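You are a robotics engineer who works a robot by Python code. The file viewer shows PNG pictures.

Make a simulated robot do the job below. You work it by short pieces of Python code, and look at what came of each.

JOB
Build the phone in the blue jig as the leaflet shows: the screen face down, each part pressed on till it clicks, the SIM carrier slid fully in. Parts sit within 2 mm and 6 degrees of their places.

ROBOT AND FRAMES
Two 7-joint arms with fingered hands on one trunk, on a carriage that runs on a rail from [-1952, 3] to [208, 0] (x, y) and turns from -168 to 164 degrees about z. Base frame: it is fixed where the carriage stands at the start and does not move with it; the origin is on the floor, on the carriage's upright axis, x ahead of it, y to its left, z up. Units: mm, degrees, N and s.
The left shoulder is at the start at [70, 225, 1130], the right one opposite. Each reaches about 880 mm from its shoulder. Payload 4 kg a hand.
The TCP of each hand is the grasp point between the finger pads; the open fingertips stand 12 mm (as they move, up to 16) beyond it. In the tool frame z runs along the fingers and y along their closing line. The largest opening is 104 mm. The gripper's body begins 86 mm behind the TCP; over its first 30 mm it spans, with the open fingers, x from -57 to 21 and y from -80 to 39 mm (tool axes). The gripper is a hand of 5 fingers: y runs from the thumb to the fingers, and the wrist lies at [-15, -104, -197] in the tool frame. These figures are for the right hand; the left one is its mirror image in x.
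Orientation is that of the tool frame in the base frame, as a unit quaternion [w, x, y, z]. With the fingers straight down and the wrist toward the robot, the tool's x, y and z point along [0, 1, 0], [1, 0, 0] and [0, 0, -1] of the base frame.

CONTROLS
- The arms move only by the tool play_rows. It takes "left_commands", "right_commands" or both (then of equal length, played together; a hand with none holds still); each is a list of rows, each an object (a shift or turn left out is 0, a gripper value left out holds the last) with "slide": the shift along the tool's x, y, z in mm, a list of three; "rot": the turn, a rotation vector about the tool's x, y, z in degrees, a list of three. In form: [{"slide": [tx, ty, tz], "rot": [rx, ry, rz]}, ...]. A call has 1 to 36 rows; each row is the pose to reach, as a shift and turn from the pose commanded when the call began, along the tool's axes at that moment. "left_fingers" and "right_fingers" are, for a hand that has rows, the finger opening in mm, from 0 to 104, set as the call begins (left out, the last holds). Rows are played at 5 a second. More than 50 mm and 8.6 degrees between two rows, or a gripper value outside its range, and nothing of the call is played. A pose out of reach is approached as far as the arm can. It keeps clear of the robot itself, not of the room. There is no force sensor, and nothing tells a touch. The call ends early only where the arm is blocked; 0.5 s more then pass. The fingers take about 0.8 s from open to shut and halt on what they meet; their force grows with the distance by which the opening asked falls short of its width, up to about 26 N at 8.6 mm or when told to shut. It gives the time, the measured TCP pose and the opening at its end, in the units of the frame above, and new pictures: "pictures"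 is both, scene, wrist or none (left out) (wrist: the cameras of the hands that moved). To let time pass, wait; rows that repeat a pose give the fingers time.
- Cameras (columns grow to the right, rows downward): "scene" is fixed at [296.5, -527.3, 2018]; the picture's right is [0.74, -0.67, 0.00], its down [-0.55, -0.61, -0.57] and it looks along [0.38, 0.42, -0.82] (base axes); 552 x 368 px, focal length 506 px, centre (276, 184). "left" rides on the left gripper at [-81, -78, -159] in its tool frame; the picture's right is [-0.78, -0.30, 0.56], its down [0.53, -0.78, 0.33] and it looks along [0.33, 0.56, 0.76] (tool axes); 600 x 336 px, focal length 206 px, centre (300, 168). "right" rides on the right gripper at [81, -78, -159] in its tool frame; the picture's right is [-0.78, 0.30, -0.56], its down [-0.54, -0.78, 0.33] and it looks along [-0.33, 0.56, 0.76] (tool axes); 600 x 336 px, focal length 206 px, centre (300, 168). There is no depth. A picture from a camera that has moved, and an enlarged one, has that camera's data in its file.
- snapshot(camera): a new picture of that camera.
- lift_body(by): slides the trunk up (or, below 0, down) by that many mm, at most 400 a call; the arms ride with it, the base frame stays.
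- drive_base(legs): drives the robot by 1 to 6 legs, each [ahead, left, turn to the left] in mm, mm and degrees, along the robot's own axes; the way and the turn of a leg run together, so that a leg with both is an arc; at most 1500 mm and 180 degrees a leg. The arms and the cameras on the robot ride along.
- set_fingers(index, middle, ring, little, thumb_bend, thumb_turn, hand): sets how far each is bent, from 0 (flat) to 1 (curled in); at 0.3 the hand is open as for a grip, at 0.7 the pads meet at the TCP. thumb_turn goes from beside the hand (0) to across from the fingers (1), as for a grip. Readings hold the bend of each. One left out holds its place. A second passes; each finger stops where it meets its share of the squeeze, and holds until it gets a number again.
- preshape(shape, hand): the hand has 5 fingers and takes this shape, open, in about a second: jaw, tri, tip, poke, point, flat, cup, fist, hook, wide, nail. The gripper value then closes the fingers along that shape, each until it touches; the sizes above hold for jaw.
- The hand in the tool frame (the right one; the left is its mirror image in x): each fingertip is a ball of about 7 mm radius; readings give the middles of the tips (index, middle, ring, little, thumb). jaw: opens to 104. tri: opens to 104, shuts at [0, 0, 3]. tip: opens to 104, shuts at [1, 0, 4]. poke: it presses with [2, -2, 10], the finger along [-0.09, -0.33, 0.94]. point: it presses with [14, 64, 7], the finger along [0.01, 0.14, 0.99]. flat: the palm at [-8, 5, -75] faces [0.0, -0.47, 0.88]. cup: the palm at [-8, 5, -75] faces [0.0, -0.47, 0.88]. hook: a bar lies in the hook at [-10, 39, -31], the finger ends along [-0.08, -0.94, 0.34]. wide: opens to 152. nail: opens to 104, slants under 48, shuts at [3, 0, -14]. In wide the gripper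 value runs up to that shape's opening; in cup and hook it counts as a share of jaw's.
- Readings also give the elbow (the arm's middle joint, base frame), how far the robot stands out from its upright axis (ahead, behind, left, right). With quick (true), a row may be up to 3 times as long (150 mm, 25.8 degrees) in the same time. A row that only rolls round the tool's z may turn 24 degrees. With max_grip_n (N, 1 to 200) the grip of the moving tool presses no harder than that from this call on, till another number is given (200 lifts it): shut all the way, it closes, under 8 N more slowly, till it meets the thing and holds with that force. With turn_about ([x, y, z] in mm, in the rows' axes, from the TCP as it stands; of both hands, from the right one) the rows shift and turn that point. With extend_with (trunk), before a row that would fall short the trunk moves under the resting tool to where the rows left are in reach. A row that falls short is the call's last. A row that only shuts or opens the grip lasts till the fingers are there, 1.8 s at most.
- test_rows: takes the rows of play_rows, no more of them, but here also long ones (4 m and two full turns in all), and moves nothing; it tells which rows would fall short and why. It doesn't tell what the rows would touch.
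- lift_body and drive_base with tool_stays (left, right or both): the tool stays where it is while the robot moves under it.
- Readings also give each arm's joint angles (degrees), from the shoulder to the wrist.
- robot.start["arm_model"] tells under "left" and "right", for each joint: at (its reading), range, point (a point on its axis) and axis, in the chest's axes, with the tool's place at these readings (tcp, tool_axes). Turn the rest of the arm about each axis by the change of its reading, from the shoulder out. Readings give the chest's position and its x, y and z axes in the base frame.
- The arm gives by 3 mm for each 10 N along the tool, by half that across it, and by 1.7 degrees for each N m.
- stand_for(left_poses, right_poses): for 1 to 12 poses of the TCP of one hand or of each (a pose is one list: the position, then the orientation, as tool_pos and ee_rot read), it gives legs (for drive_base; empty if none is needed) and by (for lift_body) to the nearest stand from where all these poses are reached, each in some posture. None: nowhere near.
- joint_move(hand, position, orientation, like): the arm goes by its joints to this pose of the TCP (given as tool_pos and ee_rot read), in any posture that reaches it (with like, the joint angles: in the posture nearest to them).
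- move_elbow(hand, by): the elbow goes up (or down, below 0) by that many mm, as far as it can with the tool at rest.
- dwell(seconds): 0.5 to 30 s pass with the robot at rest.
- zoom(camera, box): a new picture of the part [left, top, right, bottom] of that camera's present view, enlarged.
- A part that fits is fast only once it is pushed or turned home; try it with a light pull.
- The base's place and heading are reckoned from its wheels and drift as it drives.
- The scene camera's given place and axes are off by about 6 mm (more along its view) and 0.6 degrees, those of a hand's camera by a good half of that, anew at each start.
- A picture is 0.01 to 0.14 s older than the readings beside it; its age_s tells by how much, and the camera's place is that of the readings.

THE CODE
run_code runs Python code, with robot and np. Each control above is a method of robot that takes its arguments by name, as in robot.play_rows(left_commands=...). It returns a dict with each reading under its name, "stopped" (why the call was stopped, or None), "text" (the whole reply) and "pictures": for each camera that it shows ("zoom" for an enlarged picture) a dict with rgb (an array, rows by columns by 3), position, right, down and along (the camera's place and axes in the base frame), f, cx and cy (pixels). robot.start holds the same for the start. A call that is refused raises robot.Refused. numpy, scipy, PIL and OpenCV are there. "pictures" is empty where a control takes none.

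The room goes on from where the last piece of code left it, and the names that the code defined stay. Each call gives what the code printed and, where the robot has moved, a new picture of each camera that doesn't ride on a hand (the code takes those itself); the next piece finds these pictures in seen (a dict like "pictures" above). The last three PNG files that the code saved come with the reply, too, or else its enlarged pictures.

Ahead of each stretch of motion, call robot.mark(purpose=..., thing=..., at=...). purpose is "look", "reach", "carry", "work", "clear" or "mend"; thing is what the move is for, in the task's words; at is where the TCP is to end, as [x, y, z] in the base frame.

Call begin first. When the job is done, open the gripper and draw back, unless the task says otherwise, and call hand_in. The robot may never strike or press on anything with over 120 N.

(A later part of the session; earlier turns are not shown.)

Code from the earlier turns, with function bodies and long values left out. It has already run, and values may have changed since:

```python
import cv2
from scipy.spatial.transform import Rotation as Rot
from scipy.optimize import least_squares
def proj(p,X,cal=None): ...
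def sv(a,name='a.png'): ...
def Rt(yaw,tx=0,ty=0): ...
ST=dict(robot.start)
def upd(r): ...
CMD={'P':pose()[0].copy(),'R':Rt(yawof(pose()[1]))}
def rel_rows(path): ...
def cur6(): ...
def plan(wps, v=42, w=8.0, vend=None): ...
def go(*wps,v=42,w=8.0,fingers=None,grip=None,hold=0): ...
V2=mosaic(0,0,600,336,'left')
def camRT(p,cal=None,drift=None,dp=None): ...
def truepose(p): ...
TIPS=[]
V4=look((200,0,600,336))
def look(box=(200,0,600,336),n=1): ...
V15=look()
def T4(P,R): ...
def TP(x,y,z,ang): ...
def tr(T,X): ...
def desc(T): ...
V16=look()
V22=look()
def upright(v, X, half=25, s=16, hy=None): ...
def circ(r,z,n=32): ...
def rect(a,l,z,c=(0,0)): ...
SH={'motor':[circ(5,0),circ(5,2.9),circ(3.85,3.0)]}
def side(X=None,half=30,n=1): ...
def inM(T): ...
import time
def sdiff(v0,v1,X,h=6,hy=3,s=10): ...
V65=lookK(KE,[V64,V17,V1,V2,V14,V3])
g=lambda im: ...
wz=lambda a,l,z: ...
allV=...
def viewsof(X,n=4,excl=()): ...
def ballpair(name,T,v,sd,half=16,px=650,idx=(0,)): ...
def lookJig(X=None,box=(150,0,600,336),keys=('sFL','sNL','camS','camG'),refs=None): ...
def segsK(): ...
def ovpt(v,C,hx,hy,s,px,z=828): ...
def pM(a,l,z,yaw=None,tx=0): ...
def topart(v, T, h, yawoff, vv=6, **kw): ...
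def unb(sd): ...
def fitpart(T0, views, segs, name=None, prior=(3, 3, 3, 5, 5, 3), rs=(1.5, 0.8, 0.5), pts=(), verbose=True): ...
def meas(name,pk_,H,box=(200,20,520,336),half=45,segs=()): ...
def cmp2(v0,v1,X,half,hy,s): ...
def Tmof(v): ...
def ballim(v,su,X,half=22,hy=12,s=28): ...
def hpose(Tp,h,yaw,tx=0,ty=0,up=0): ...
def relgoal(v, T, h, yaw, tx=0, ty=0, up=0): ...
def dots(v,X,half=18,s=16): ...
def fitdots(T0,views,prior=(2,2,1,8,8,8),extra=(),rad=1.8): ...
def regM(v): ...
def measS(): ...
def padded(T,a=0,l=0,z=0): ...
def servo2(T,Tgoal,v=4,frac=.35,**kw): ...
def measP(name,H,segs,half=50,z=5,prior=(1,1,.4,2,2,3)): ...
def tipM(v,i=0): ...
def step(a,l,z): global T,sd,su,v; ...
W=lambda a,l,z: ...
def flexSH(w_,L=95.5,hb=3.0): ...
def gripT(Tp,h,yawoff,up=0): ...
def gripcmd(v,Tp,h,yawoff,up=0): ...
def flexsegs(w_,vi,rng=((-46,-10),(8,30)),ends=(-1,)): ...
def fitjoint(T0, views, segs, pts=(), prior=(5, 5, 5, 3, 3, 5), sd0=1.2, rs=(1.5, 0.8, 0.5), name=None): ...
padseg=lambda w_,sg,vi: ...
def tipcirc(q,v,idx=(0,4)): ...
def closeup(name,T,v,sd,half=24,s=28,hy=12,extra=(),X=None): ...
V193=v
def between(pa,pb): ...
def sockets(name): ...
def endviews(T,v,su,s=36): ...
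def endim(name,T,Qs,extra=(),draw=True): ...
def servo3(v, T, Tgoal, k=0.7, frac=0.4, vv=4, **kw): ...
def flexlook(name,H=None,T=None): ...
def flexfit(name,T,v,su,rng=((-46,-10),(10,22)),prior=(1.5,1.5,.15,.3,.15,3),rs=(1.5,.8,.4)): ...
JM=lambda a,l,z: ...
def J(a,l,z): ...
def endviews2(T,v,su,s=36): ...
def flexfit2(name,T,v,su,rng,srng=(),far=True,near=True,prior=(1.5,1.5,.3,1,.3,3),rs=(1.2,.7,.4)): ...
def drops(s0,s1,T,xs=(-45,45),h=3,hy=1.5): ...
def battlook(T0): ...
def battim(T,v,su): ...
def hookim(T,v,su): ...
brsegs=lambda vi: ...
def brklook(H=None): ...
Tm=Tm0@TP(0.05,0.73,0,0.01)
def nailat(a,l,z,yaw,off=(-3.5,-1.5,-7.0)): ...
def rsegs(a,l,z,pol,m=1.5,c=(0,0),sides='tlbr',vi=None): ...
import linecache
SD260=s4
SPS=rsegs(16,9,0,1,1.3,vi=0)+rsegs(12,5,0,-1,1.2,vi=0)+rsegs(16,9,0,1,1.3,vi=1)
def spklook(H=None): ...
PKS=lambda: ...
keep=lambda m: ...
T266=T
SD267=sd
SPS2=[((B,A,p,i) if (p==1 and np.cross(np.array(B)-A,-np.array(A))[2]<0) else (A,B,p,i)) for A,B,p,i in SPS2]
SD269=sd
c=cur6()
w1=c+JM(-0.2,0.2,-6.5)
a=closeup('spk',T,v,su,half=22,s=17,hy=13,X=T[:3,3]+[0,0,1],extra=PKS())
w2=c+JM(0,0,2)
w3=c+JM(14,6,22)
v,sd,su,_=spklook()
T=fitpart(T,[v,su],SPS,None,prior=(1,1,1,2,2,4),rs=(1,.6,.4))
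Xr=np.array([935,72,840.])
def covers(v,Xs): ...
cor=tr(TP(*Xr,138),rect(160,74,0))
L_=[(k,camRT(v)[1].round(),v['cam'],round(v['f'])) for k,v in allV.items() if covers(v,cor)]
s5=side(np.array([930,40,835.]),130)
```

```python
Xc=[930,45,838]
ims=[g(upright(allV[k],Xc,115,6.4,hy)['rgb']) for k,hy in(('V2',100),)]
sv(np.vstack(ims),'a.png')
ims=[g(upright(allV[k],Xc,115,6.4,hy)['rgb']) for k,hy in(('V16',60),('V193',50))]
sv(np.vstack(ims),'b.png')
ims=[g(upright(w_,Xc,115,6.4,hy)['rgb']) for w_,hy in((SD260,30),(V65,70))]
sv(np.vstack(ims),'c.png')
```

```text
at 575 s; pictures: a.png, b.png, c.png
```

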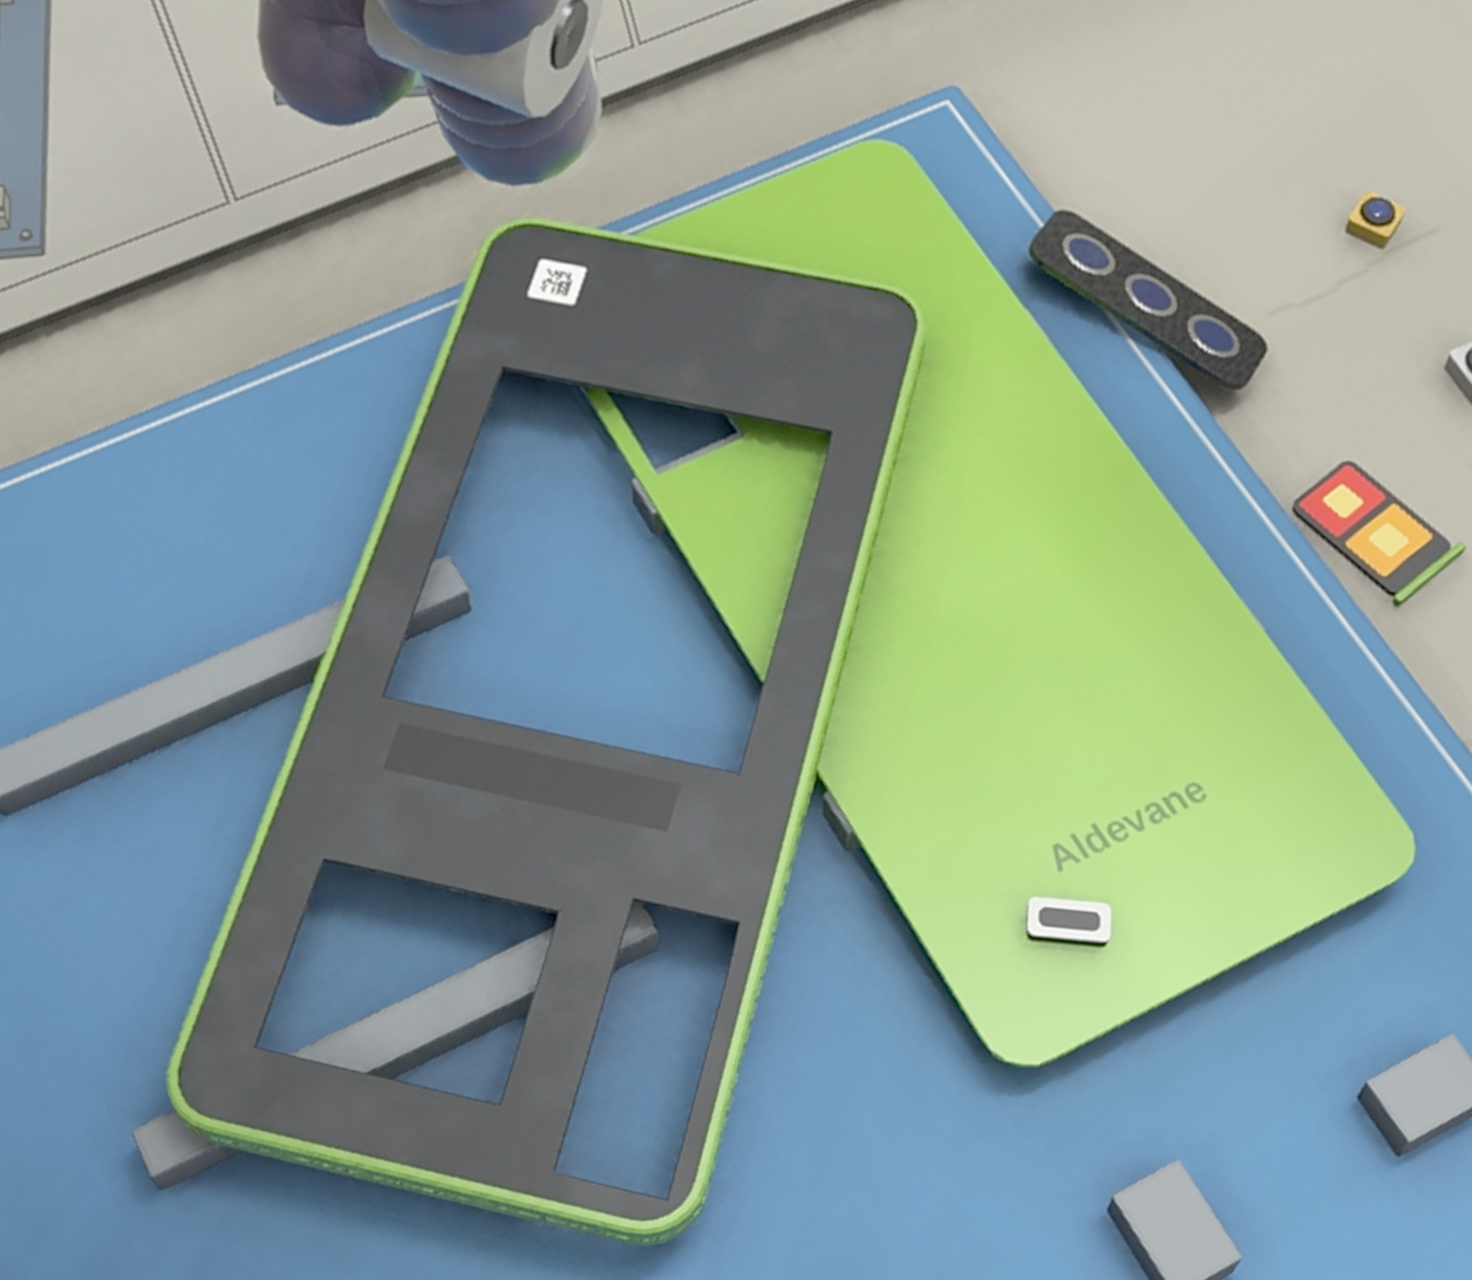

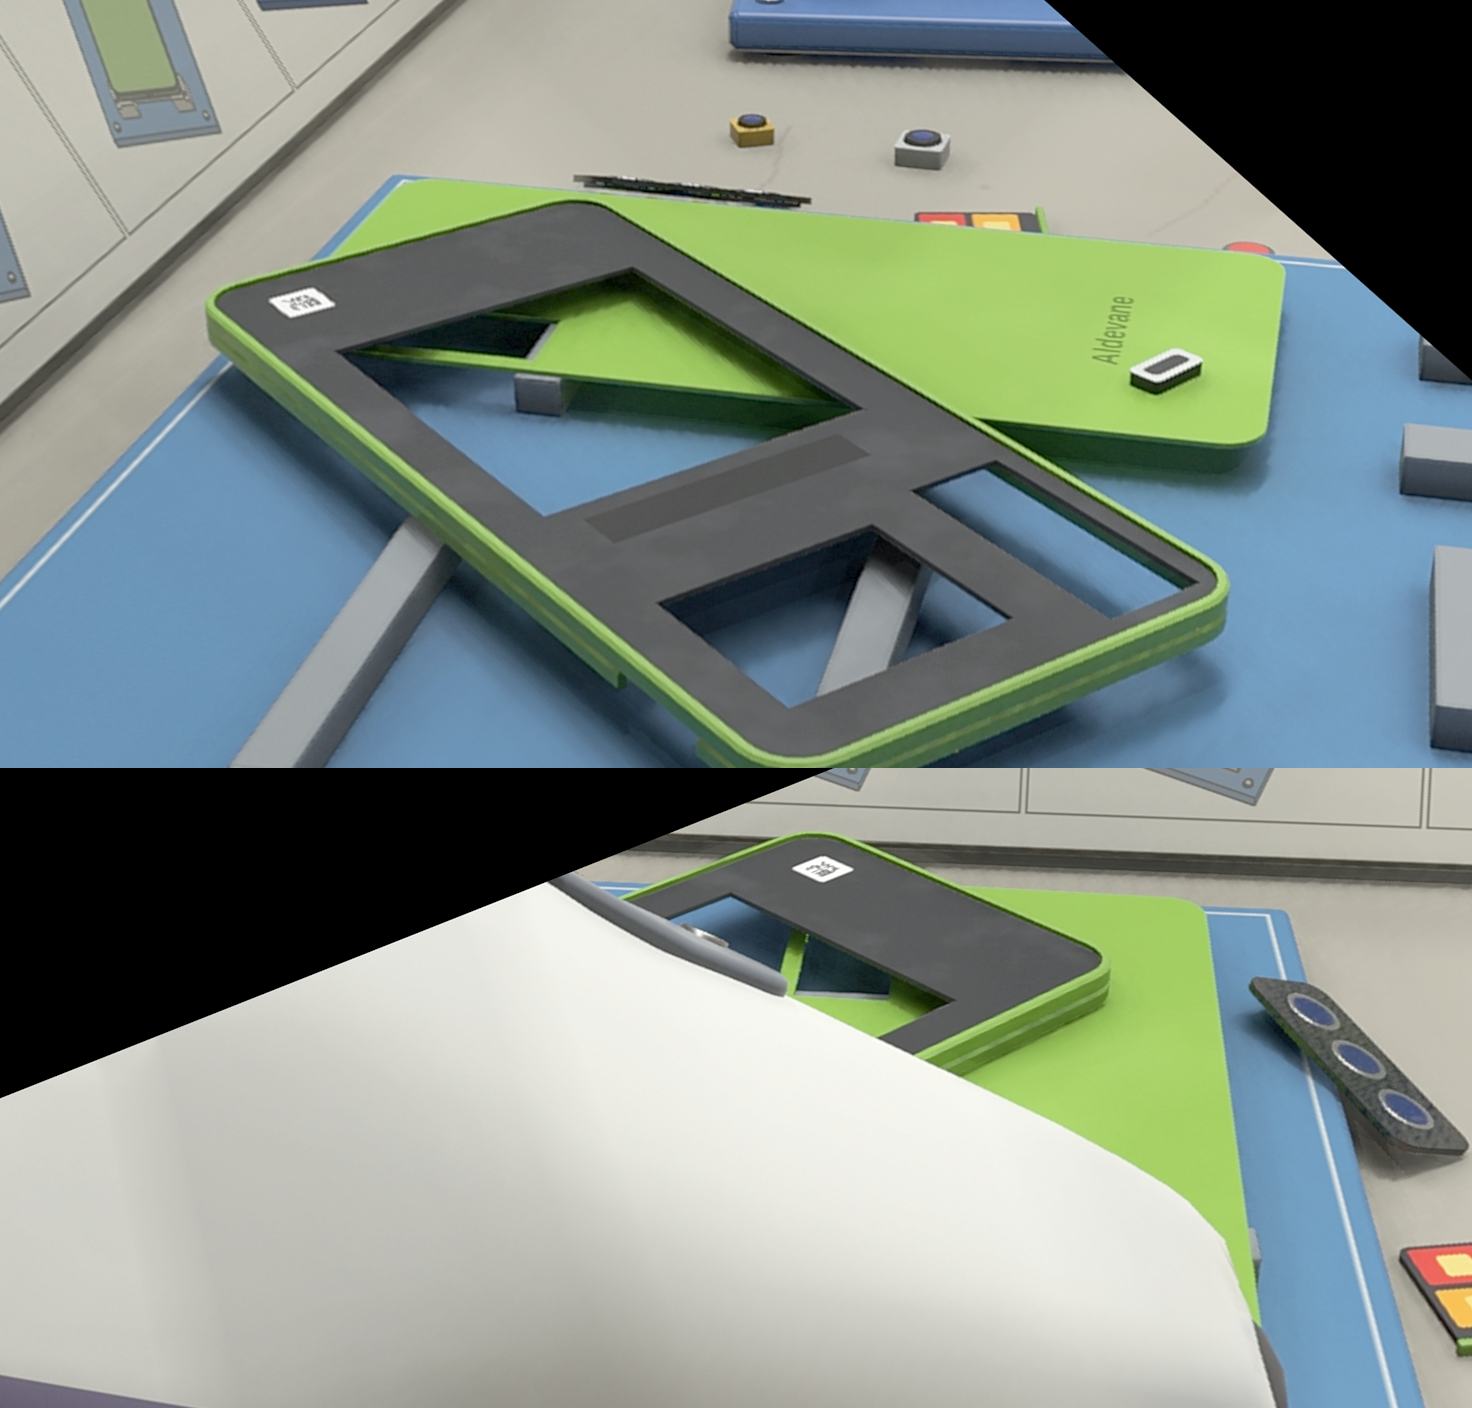

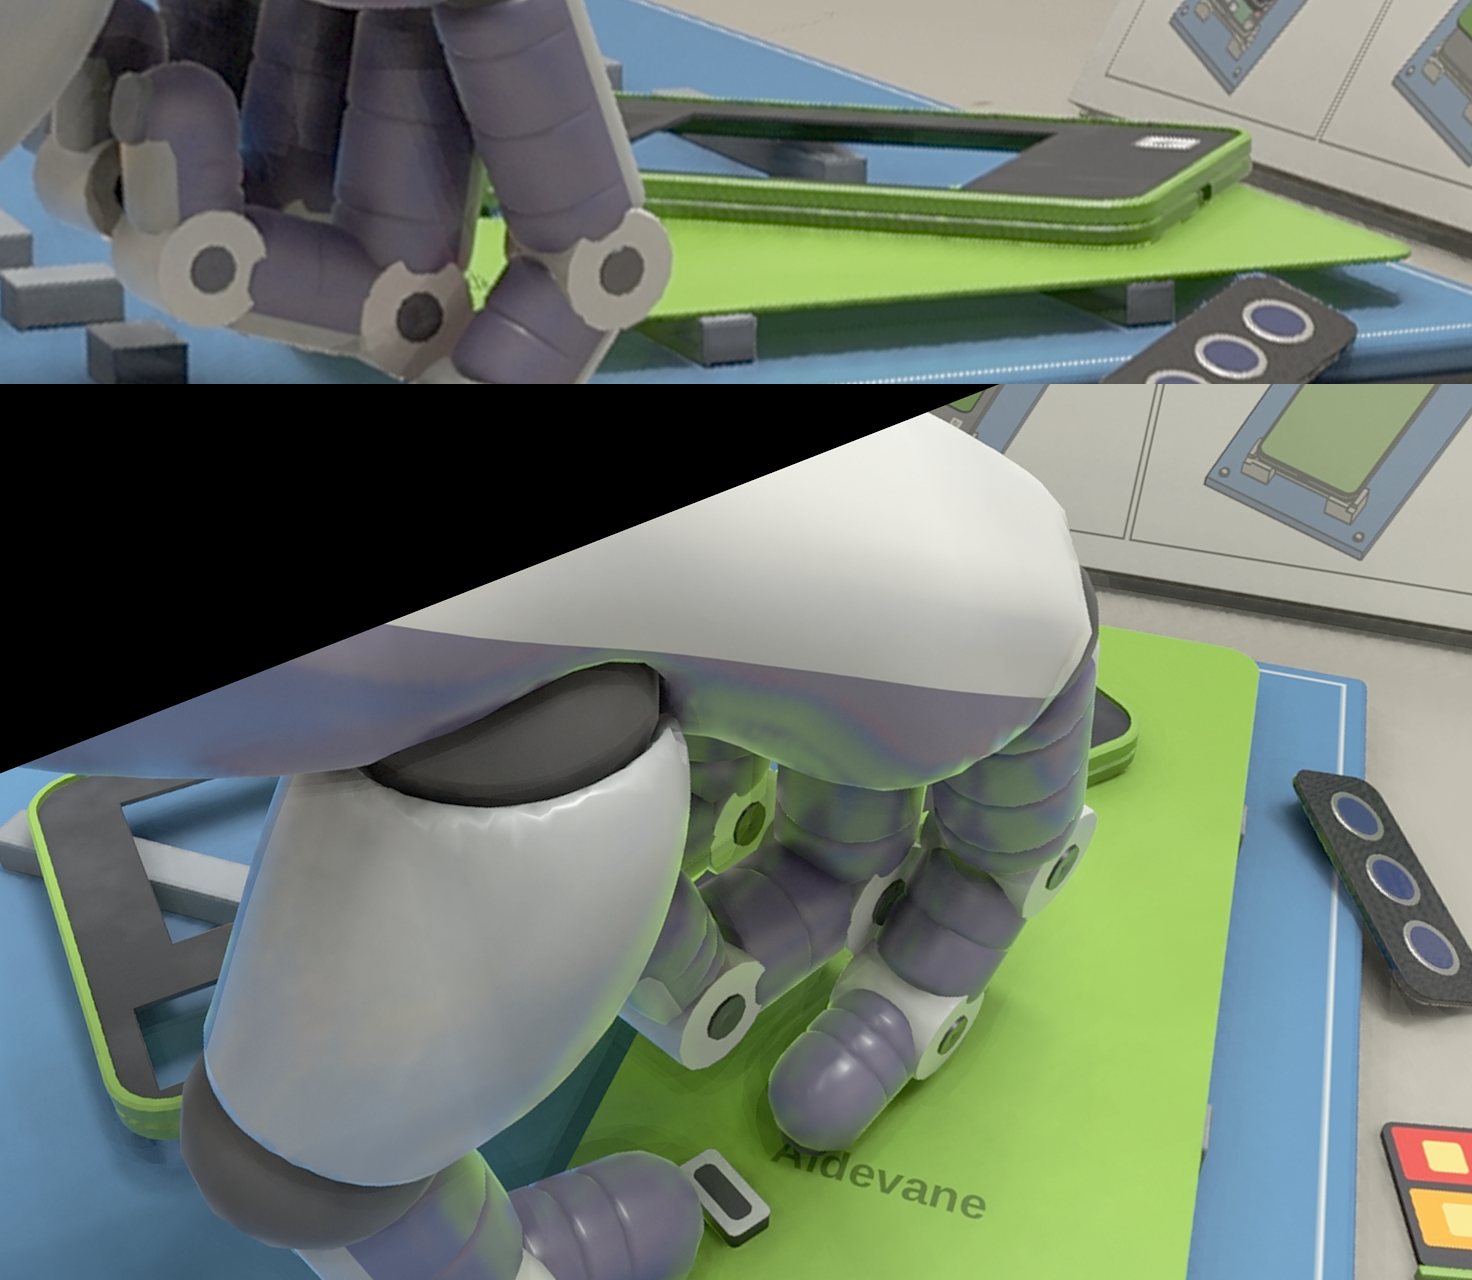

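```python
qa=upright(V2,Xc,115,6.4,100); qb=upright(V16,Xc,115,6.4,60)
ua=[(504,368),(832,432),(739,772),(384,696),(325,860),(560,912),(501,1103),(257,1047),(634,900),(739,923),(668,1197),(556,1172)]
ub=[(337,352),(634,268),(863,409),(543,517),(657,604),(874,525),(1014,618),(790,707),(912,491),(999,461),(1201,585),(1112,619)]
Xs_=[]
for a,b in zip(ua,ub):
    s=least_squares(lambda X:np.r_[proj(qa,X)-a,proj(qb,X)-b],Xc); Xs_.append(s.x); print(s.x,s.fun.round(1))
Xs_=np.array(Xs_); C=Xs_.mean(0); n=np.linalg.svd(Xs_-C)[2][2]; n*=np.sign(n[2])
ex=(Xs_[3]-Xs_[0])+(Xs_[2]-Xs_[1])+(Xs_[10]-Xs_[9]); ex-=n*(ex@n); ex/=np.linalg.norm(ex)
Trf=T4(C,np.array([ex,np.cross(n,ex),n]).T); print(desc(Trf)); print(tr(np.linalg.inv(Trf),Xs_).round(2))
```

```text
[991.97  55.37 841.5 ] [ 0.3  0.6 -0.5 -0.4]
[955.01  13.9  841.88] [ 0.3  0.6 -0.6 -0.4]
[907.6   56.34 841.73] [-0.1 -0.4  0.3  0.2]
[944.9   97.92 841.03] [-0.2 -0.6  0.5  0.3]
[923.56 116.73 841.06] [ 0.   0.1 -0.1 -0. ]
[899.72  89.91 841.32] [ 0.1  0.3 -0.3 -0.2]
[877.55 109.78 841.31] [ 0.2  0.5 -0.4 -0.2]
[901.34 136.61 841.13] [-0.2 -0.4  0.4  0.2]
[896.21  79.63 841.65] [ 0.2  0.5 -0.4 -0.2]
[885.66  67.9  841.74] [ 0.5  1.4 -1.3 -0.7]
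[854.69  95.37 841.12] [ 0.5  1.4 -1.3 -0.6]
[865.1  107.33 841.43] [ 0.1  0.2 -0.2 -0.1]
[908.61  85.56 841.41 138.13   0.23   0.46]
[[-82.23 -33.16   0.03]
 [-82.39  22.39  -0.04]
 [-18.76  22.44   0.06]
 [-18.77 -33.43  -0.18]
 [  9.67 -33.19  -0.05]
 [  9.52   2.7   -0.07]
 [ 39.29   2.7    0.03]
 [ 39.48 -33.16   0.14]
 [  5.27  12.7    0.16]
 [  5.3   28.47   0.13]
 [ 46.69  28.69  -0.33]
 [ 46.93  12.84   0.11]]
at 575 s; pictures: none, as the robot has not moved
```

```python
def pview(v,T,hx,hy,s=8,z=0,c=(0,0),grid=10,outl=()):
    # picture on the plane z of frame T; right = +x, up = +y
    a=np.arange(-hx*s,hx*s+1)/s+c[0]; b=np.arange(hy*s,-hy*s-1,-1)/s+c[1]; A,B=np.meshgrid(a,b)
    uv=proj(v,tr(T,np.stack([A,B,0*A+z],-1))).astype(np.float32); im=g(cv2.remap(v['rgb'],uv[...,0],uv[...,1],cv2.INTER_CUBIC))
    if grid:
        for x in range(int(np.ceil(a[0]/grid))*grid,int(a[-1])+1,grid):
            u=int(round((x-a[0])*s)); cv2.line(im,(u,0),(u,10),(255,0,255),1); cv2.putText(im,str(x),(u-8,22),0,0.4,(255,0,255),1)
        for y in range(int(np.ceil(b[-1]/grid))*grid,int(b[0])+1,grid):
            w_=int(round((b[0]-y)*s)); cv2.line(im,(0,w_),(10,w_),(255,0,255),1); cv2.putText(im,str(y),(11,w_+4),0,0.4,(255,0,255),1)
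    Tc=tr(np.linalg.inv(T),camRT(v)[1])
    for o in outl:
        o=np.asarray(o,float); o=Tc+(o-Tc)*((z-Tc[2])/(o[:,2]-Tc[2]))[:,None]
        cv2.polylines(im,[np.round(np.stack([(o[:,0]-a[0])*s,(b[0]-o[:,1])*s],-1)*16).astype(np.int32)],True,(255,0,255),1,cv2.LINE_AA,4)
    return im
Trf=Trf@TP(-28.5,-5.4,0,0)
print(desc(Trf))
sv(np.vstack([pview(V2,Trf,90,45,8),pview(V22,Trf,90,48,8)]),'a.png')
```

```text
[933.44  70.56 841.48 138.13   0.23   0.46]
at 575 s; pictures: a.png
```

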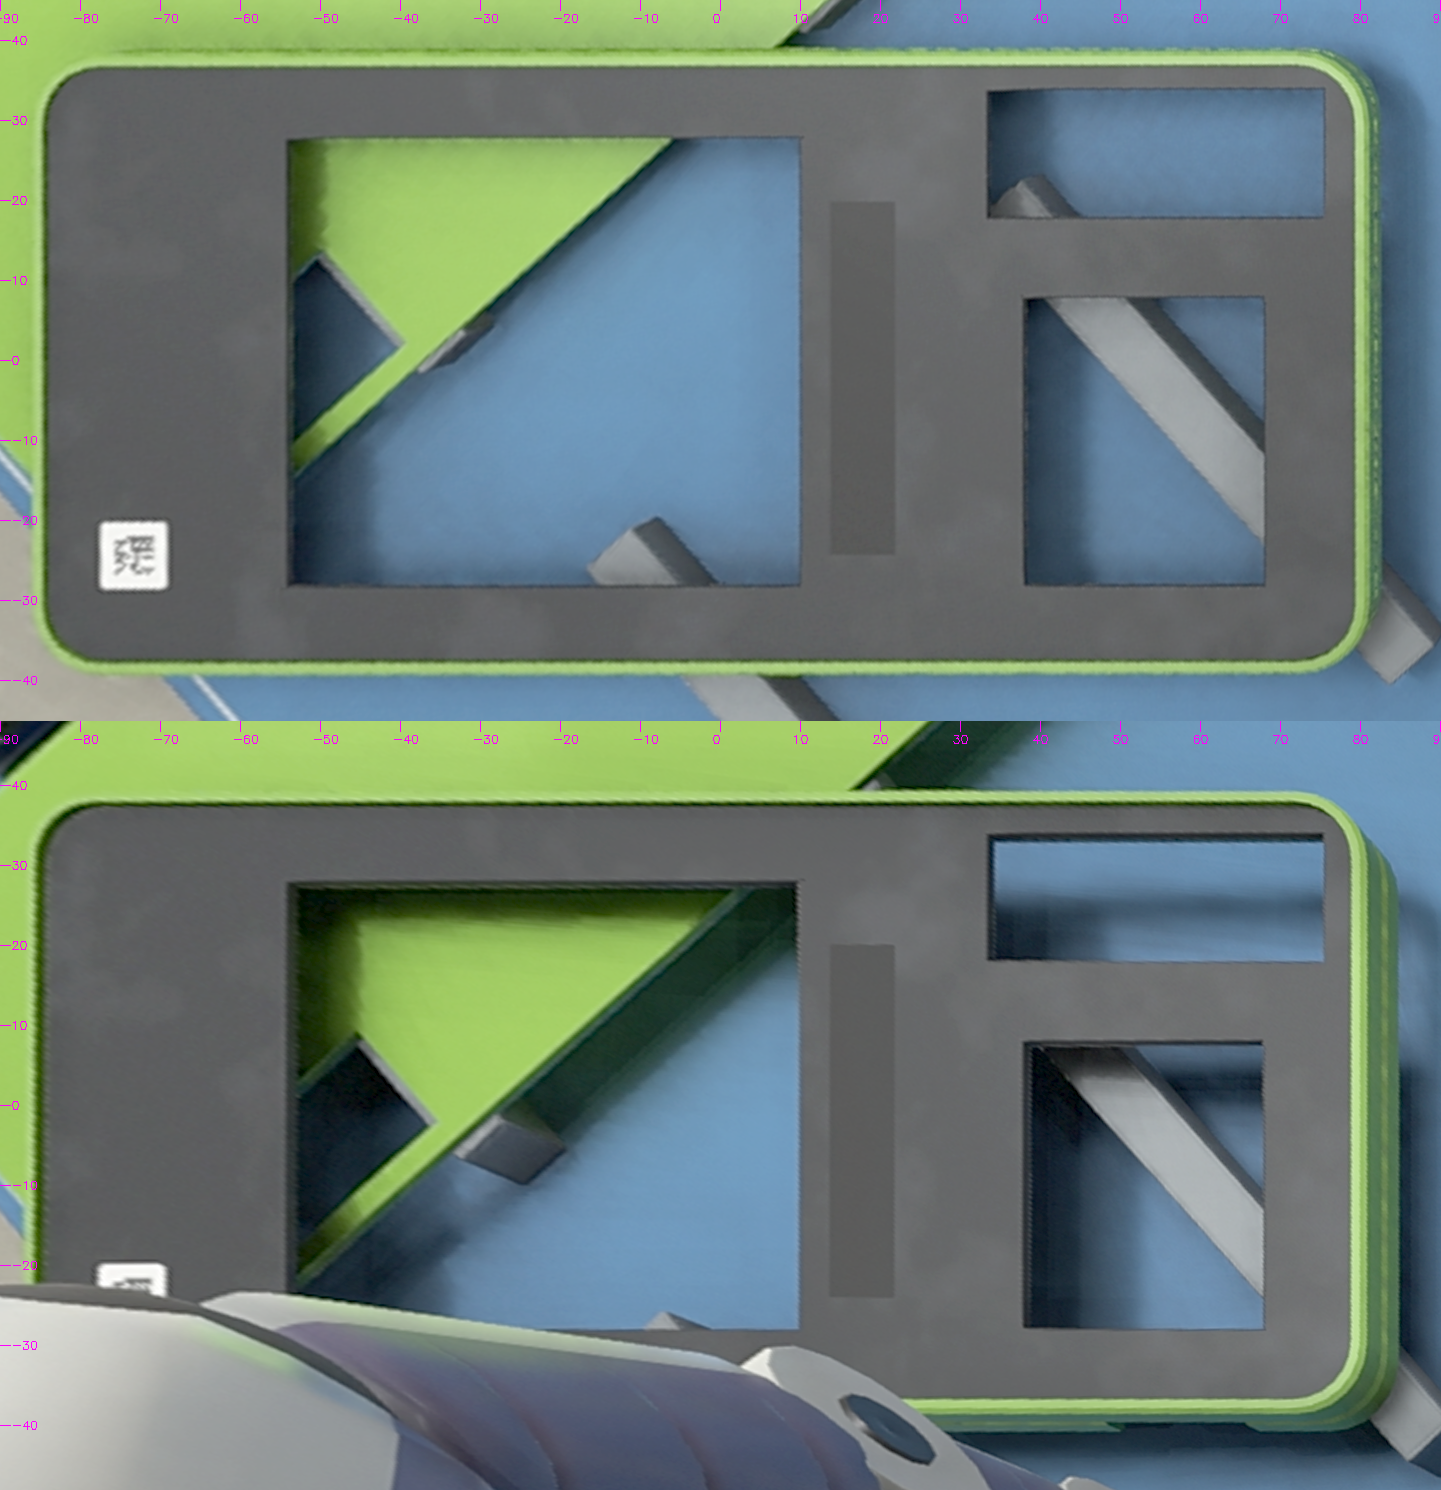

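```python
Trf=Trf@TP(-2,0,0,0)
WIN=[(64,56,(-20,0)),(30,36,(55,-10)),(42,16,(56.5,26))]
def winsegs(v,T,vi=None,pol=0):
    # only the window edges whose wall is hidden from this camera (clean top edges)
    Tc=tr(np.linalg.inv(T),camRT(v)[1]); out=[]
    for a,l,c in WIN:
        sd_=''.join(k for k,ok in(('t',Tc[0]>c[0]+a/2-15),('b',Tc[0]<c[0]-a/2+15),('l',Tc[1]>c[1]+l/2-15),('r',Tc[1]<c[1]-l/2+15)) if ok)
        out+=rsegs(a,l,0,pol,1.5,c,sd_,vi)
    return out
for v in(V2,V22,V16,V4):
    T=fitpart(Trf,[v],winsegs(v,Trf)+rsegs(8,44,0,-1,1.5,(20,-2)),prior=(2,2,2,.5,.5,1),rs=(1,.6,.4)); print(desc(T))
def wall(v,T,side_,c,h0,h1,s=8,zr=(-9,4)):
    u=np.arange(h0*s,h1*s+1)/s; z=np.arange(zr[1]*s*2,zr[0]*s*2-1,-1)/s/2; U,Z=np.meshgrid(u,z)
    P=np.stack([U,0*U+c,Z],-1) if side_=='y' else np.stack([0*U+c,U,Z],-1)
    uv=proj(v,tr(T,P)).astype(np.float32); im=g(cv2.remap(v['rgb'],uv[...,0],uv[...,1],cv2.INTER_CUBIC))
    for zz in range(zr[0],zr[1]+1):
        y=int(round((zr[1]-zz)*s*2)); cv2.line(im,(0,y),(14 if zz%2==0 else 7,y),(255,0,255),1)
        if zz%2==0: cv2.putText(im,str(zz),(16,y+4),0,.4,(255,0,255),1)
    for x in range(int(np.ceil(h0/10))*10,int(h1)+1,10):
        cv2.putText(im,str(x),(int((x-h0)*s)-8,22),0,.4,(255,0,255),1); cv2.line(im,(int((x-h0)*s),0),(int((x-h0)*s),10),(255,0,255),1)
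    return im
T16=fitpart(Trf,[V16],winsegs(V16,Trf),prior=(2,2,2,.5,.5,1),rs=(1,.6,.4))
T15=fitpart(Trf,[V15],winsegs(V15,Trf),prior=(2,2,2,.5,.5,1),rs=(1,.6,.4))
sv(np.vstack([wall(V16,T16,'y',-39,-90,90),wall(V15,T15,'x',83.5,-90,90),wall(SD260,Trf,'y',39,-90,90),wall(SD260,Trf,'x',-83.5,-90,90),wall(V193,Trf,'y',39,-90,90)]),'a.png')
```

```text
fitpart [] edges 10 rms 0.30 sd [0.17 0.07 0.32 0.2  0.22 0.05]
[934.89  69.42 842.16 138.37   0.02   0.17]
fitpart [] edges 10 rms 0.26 sd [0.08 0.2  0.16 0.11 0.09 0.08]
[934.98  69.35 841.78 138.16   0.28   0.38]
fitpart [] edges 10 rms 0.25 sd [0.1  0.35 0.19 0.08 0.06 0.08]
[935.01  69.7  841.95 138.26   0.28   0.42]
fitpart [] edges 10 rms 0.22 sd [0.07 0.22 0.15 0.08 0.06 0.06]
[935.06  69.27 841.71 138.18   0.31   0.51]
fitpart [] edges 6 rms 0.25 sd [0.12 0.39 0.22 0.1  0.08 0.1 ]
fitpart [] edges 6 rms 0.30 sd [0.13 0.42 0.21 0.09 0.08 0.11]
at 575 s; pictures: a.png
```

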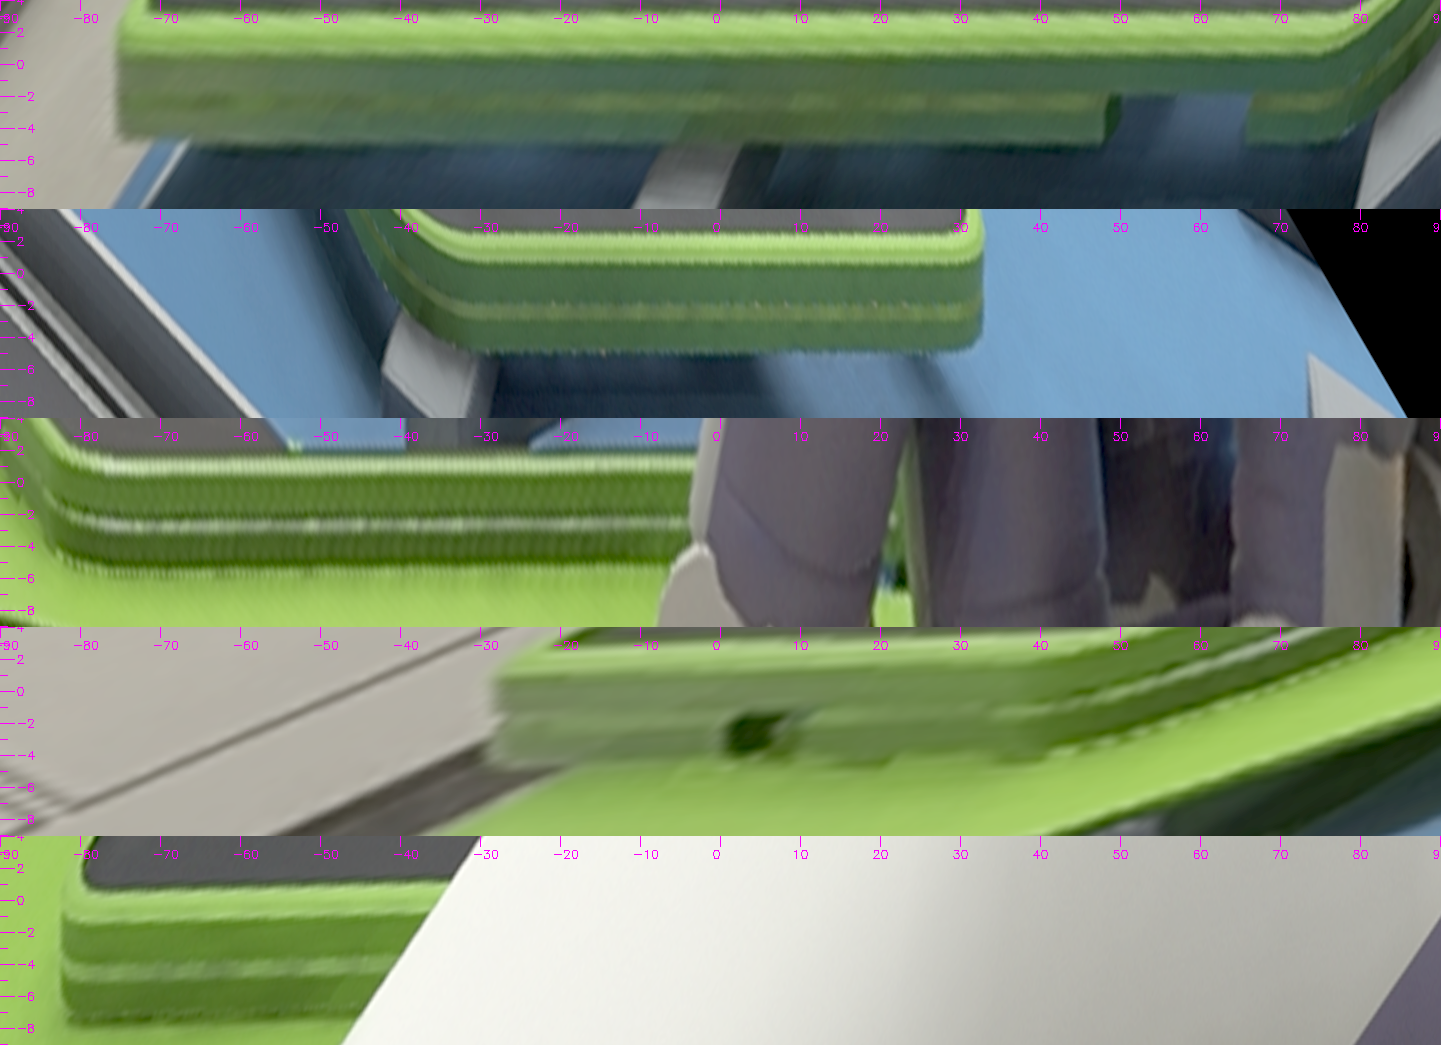

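```python
Trf=T4([935.0,69.35,841.7],Rot.from_euler('ZYX',[138.2,0.3,0.45],degrees=True).as_matrix())
seen_=set()
for s,w,t in TIPS:
    if s in('tri','jaw','tip') and w>45 and (s,round(w/3)) not in seen_: seen_.add((s,round(w/3))); print(s,w,t.round(1).tolist())
def rrect(a,l,r,z,c=(0,0),n=6):
    o=[]
    for sx,sy,a0 in((1,1,0),(-1,1,90),(-1,-1,180),(1,-1,270)):
        t=np.radians(np.linspace(a0,a0+90,n)); o.append(np.stack([sx*(a/2-r)+r*np.cos(t)+c[0],sy*(l/2-r)+r*np.sin(t)+c[1],0*t+z],-1))
    return np.vstack(o)
SH['rear']=[rrect(167,78,9,0.7),rrect(167,78,9,-4.8)]+[rect(a,l,0,c) for a,l,c in WIN]
X0=32
ol=[circ(7,-6.7)+[x,y,0] for x,y in((X0,52),(X0,46),(X0-8.5,-52),(X0+8.5,-52),(X0-8.5,-46),(X0+8.5,-46))]
sv(np.vstack([pview(V2,Trf,95,62,6,z=-6,outl=ol+SH['rear'][:1]),pview(V4,Trf,95,62,6,z=-6,outl=ol+SH['rear'][:1])]),'a.png')
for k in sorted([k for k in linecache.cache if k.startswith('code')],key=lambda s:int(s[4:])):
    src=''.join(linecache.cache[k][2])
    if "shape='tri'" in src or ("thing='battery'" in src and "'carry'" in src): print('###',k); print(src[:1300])
```

```text
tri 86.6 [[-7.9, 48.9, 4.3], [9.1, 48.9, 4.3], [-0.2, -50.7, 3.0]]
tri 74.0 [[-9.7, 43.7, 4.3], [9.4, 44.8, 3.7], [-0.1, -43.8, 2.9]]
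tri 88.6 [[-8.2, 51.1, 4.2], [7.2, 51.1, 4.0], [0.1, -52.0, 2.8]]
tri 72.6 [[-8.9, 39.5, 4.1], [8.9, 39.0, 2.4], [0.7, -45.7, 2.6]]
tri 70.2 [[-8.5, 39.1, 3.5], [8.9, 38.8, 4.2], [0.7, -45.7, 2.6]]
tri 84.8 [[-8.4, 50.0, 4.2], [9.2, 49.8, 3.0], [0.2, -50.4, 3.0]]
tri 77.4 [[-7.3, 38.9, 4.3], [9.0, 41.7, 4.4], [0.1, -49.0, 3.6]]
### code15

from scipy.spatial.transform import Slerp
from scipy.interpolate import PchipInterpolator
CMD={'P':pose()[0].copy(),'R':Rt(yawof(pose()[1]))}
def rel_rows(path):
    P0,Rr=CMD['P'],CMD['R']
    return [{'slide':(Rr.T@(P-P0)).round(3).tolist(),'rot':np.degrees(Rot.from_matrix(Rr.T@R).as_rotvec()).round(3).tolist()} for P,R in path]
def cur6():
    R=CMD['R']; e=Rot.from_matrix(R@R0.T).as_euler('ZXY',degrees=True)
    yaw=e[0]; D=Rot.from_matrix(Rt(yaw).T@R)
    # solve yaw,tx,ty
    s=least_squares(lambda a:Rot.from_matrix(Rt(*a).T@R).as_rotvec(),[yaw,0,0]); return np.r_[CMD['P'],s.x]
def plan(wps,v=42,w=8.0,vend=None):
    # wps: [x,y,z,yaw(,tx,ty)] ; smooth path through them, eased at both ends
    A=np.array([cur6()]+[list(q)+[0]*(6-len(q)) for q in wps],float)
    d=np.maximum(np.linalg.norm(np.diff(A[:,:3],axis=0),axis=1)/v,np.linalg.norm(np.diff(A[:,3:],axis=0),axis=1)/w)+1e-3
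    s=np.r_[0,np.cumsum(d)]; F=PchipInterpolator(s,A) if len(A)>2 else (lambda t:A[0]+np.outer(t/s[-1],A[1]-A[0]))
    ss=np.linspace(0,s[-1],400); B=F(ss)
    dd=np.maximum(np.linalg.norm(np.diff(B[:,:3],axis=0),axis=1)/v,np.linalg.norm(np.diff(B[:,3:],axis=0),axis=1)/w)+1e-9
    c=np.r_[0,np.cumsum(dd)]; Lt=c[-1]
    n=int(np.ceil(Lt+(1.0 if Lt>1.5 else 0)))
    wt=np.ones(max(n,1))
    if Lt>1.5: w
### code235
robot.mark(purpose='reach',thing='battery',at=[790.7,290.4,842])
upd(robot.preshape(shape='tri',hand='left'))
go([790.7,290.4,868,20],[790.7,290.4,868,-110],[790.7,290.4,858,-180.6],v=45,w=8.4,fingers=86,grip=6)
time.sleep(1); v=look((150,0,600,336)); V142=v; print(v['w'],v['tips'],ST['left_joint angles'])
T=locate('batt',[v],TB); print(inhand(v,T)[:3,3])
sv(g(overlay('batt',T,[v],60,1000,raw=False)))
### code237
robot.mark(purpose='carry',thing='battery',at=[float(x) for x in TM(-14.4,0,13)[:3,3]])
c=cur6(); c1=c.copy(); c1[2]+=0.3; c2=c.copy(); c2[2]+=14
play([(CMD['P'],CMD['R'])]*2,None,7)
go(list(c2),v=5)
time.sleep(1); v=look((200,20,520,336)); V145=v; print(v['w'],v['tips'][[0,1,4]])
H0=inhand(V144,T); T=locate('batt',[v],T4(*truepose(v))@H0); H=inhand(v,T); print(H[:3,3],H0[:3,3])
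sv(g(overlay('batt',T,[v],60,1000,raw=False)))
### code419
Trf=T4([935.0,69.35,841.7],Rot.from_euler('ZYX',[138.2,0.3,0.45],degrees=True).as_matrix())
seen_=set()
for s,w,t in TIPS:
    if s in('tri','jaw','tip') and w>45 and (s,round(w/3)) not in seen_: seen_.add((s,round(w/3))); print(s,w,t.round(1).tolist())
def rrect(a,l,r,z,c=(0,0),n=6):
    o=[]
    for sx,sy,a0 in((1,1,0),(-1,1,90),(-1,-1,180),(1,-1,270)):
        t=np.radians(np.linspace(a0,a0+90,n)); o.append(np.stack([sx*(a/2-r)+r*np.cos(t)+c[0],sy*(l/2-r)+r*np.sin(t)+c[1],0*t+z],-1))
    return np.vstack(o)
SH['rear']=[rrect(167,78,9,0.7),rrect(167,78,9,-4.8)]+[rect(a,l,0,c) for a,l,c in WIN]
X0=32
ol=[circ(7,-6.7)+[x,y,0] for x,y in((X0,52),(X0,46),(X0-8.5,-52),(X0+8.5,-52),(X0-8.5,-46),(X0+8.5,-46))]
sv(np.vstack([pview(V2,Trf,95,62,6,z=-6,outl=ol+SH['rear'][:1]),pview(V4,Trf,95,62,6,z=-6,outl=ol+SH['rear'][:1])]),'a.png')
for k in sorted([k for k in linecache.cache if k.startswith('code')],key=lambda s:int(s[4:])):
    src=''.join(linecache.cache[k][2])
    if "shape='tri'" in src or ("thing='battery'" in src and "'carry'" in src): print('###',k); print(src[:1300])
at 575 s; pictures: a.png
```

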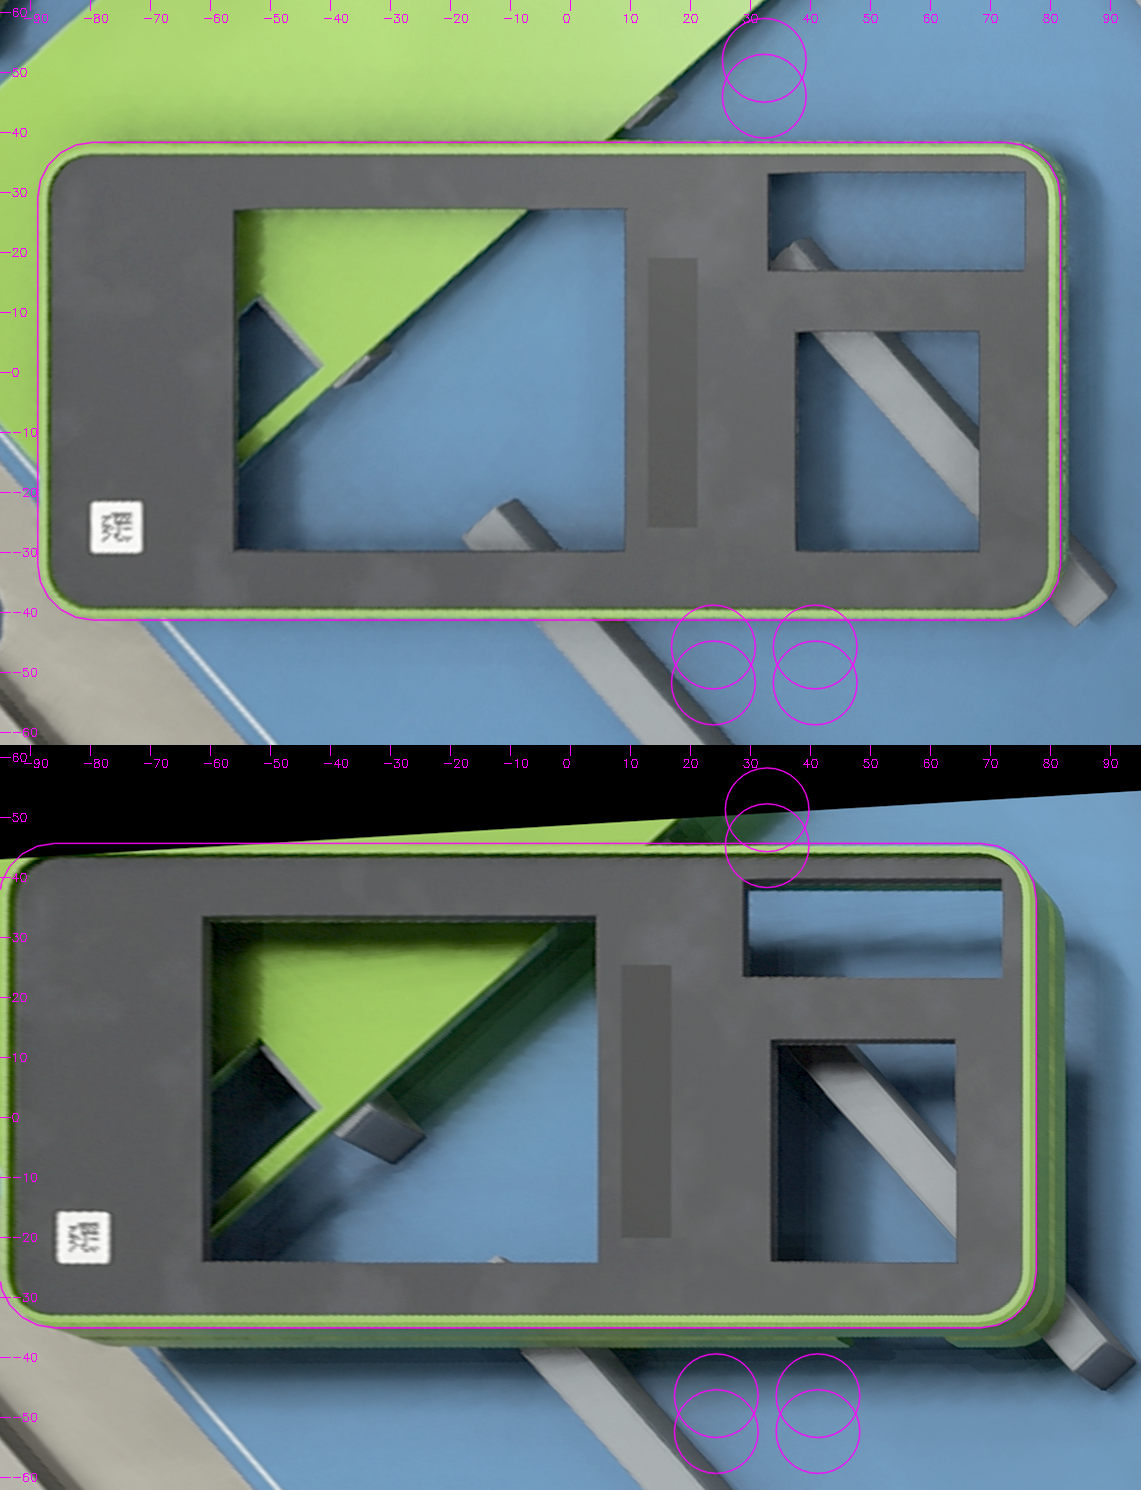

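```python
hRF=np.array([0.3,0.3,3.6])   # tool point that meets frame point (32,0,-2)
def rfgrip(T,up=0):
    yaw=desc(T)[3]-90; return np.r_[tr(T,[32,0,-2.0])-Rt(yaw)@(hRF+[0,0,up]),yaw,0,0]
p=rfgrip(Trf,32); p0=rfgrip(Trf); print(p,p0)
wps=[[872,-70,884,-12],list(p)]
t_=robot.test_rows(left_commands=rel_rows(plan(wps+[list(p0)],40,8)))['text']; print(t_)
if t_.startswith('every'):
    robot.mark(purpose='reach',thing='rear frame',at=[float(x) for x in p0[:3]])
    go(*wps,v=40,w=8)
    upd(robot.preshape(shape='tri',hand='left'))
    go(list(rfgrip(Trf,13)),v=6,fingers=86,grip=7,hold=1)
    time.sleep(1); v=look((120,0,600,336)); V272=v; s4=side(Trf[:3,3],120); SD272=s4; print(v['w'],v['tips'][[0,1,4]],ST['left_joint angles'])
    v['dp']=np.r_[CMD['P']+[-0.3,0.6,0]-truepose(v)[0],0,0,0]
    sv(closeup('rear',Trf,v,s4,half=100,s=7,hy=52,X=tr(Trf,[0,0,0])),'a.png')
```

```text
[911.17  90.24 875.13  48.2    0.     0.  ] [911.17  90.24 843.13  48.2    0.     0.  ]
every row is in reach
left fingertips at the last pose, as now bent (base frame): [[919.0, 96.0, 858.0], [902.0, 93.0, 891.0], [887.0, 102.0, 899.0], [878.0, 109.0, 906.0], [905.0, 82.0, 859.0]]
t 578.9 at [909.6  90.5 874.6] err [-1.57  0.26 -0.53] rot err [0.04 0.11 0.07] w 7.4
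t 581.6 at [910.1  90.3 854.3] err [-1.07  0.06 -1.83] rot err [ 0.08  0.21 -0.04] w 87.8
side reg 7 [-0.85 -0.46  0.04 -0.07  0.1  -0.11]
87.8 [[ -8.4  45.2   5.9]
 [  8.7  49.8   4.4]
 [ -0.7 -51.1   3.3]] [102.0, 65.0, -120.7, 97.2, 59.7, -87.8, 121.3]
at 582 s; pictures: scene, a.png
```

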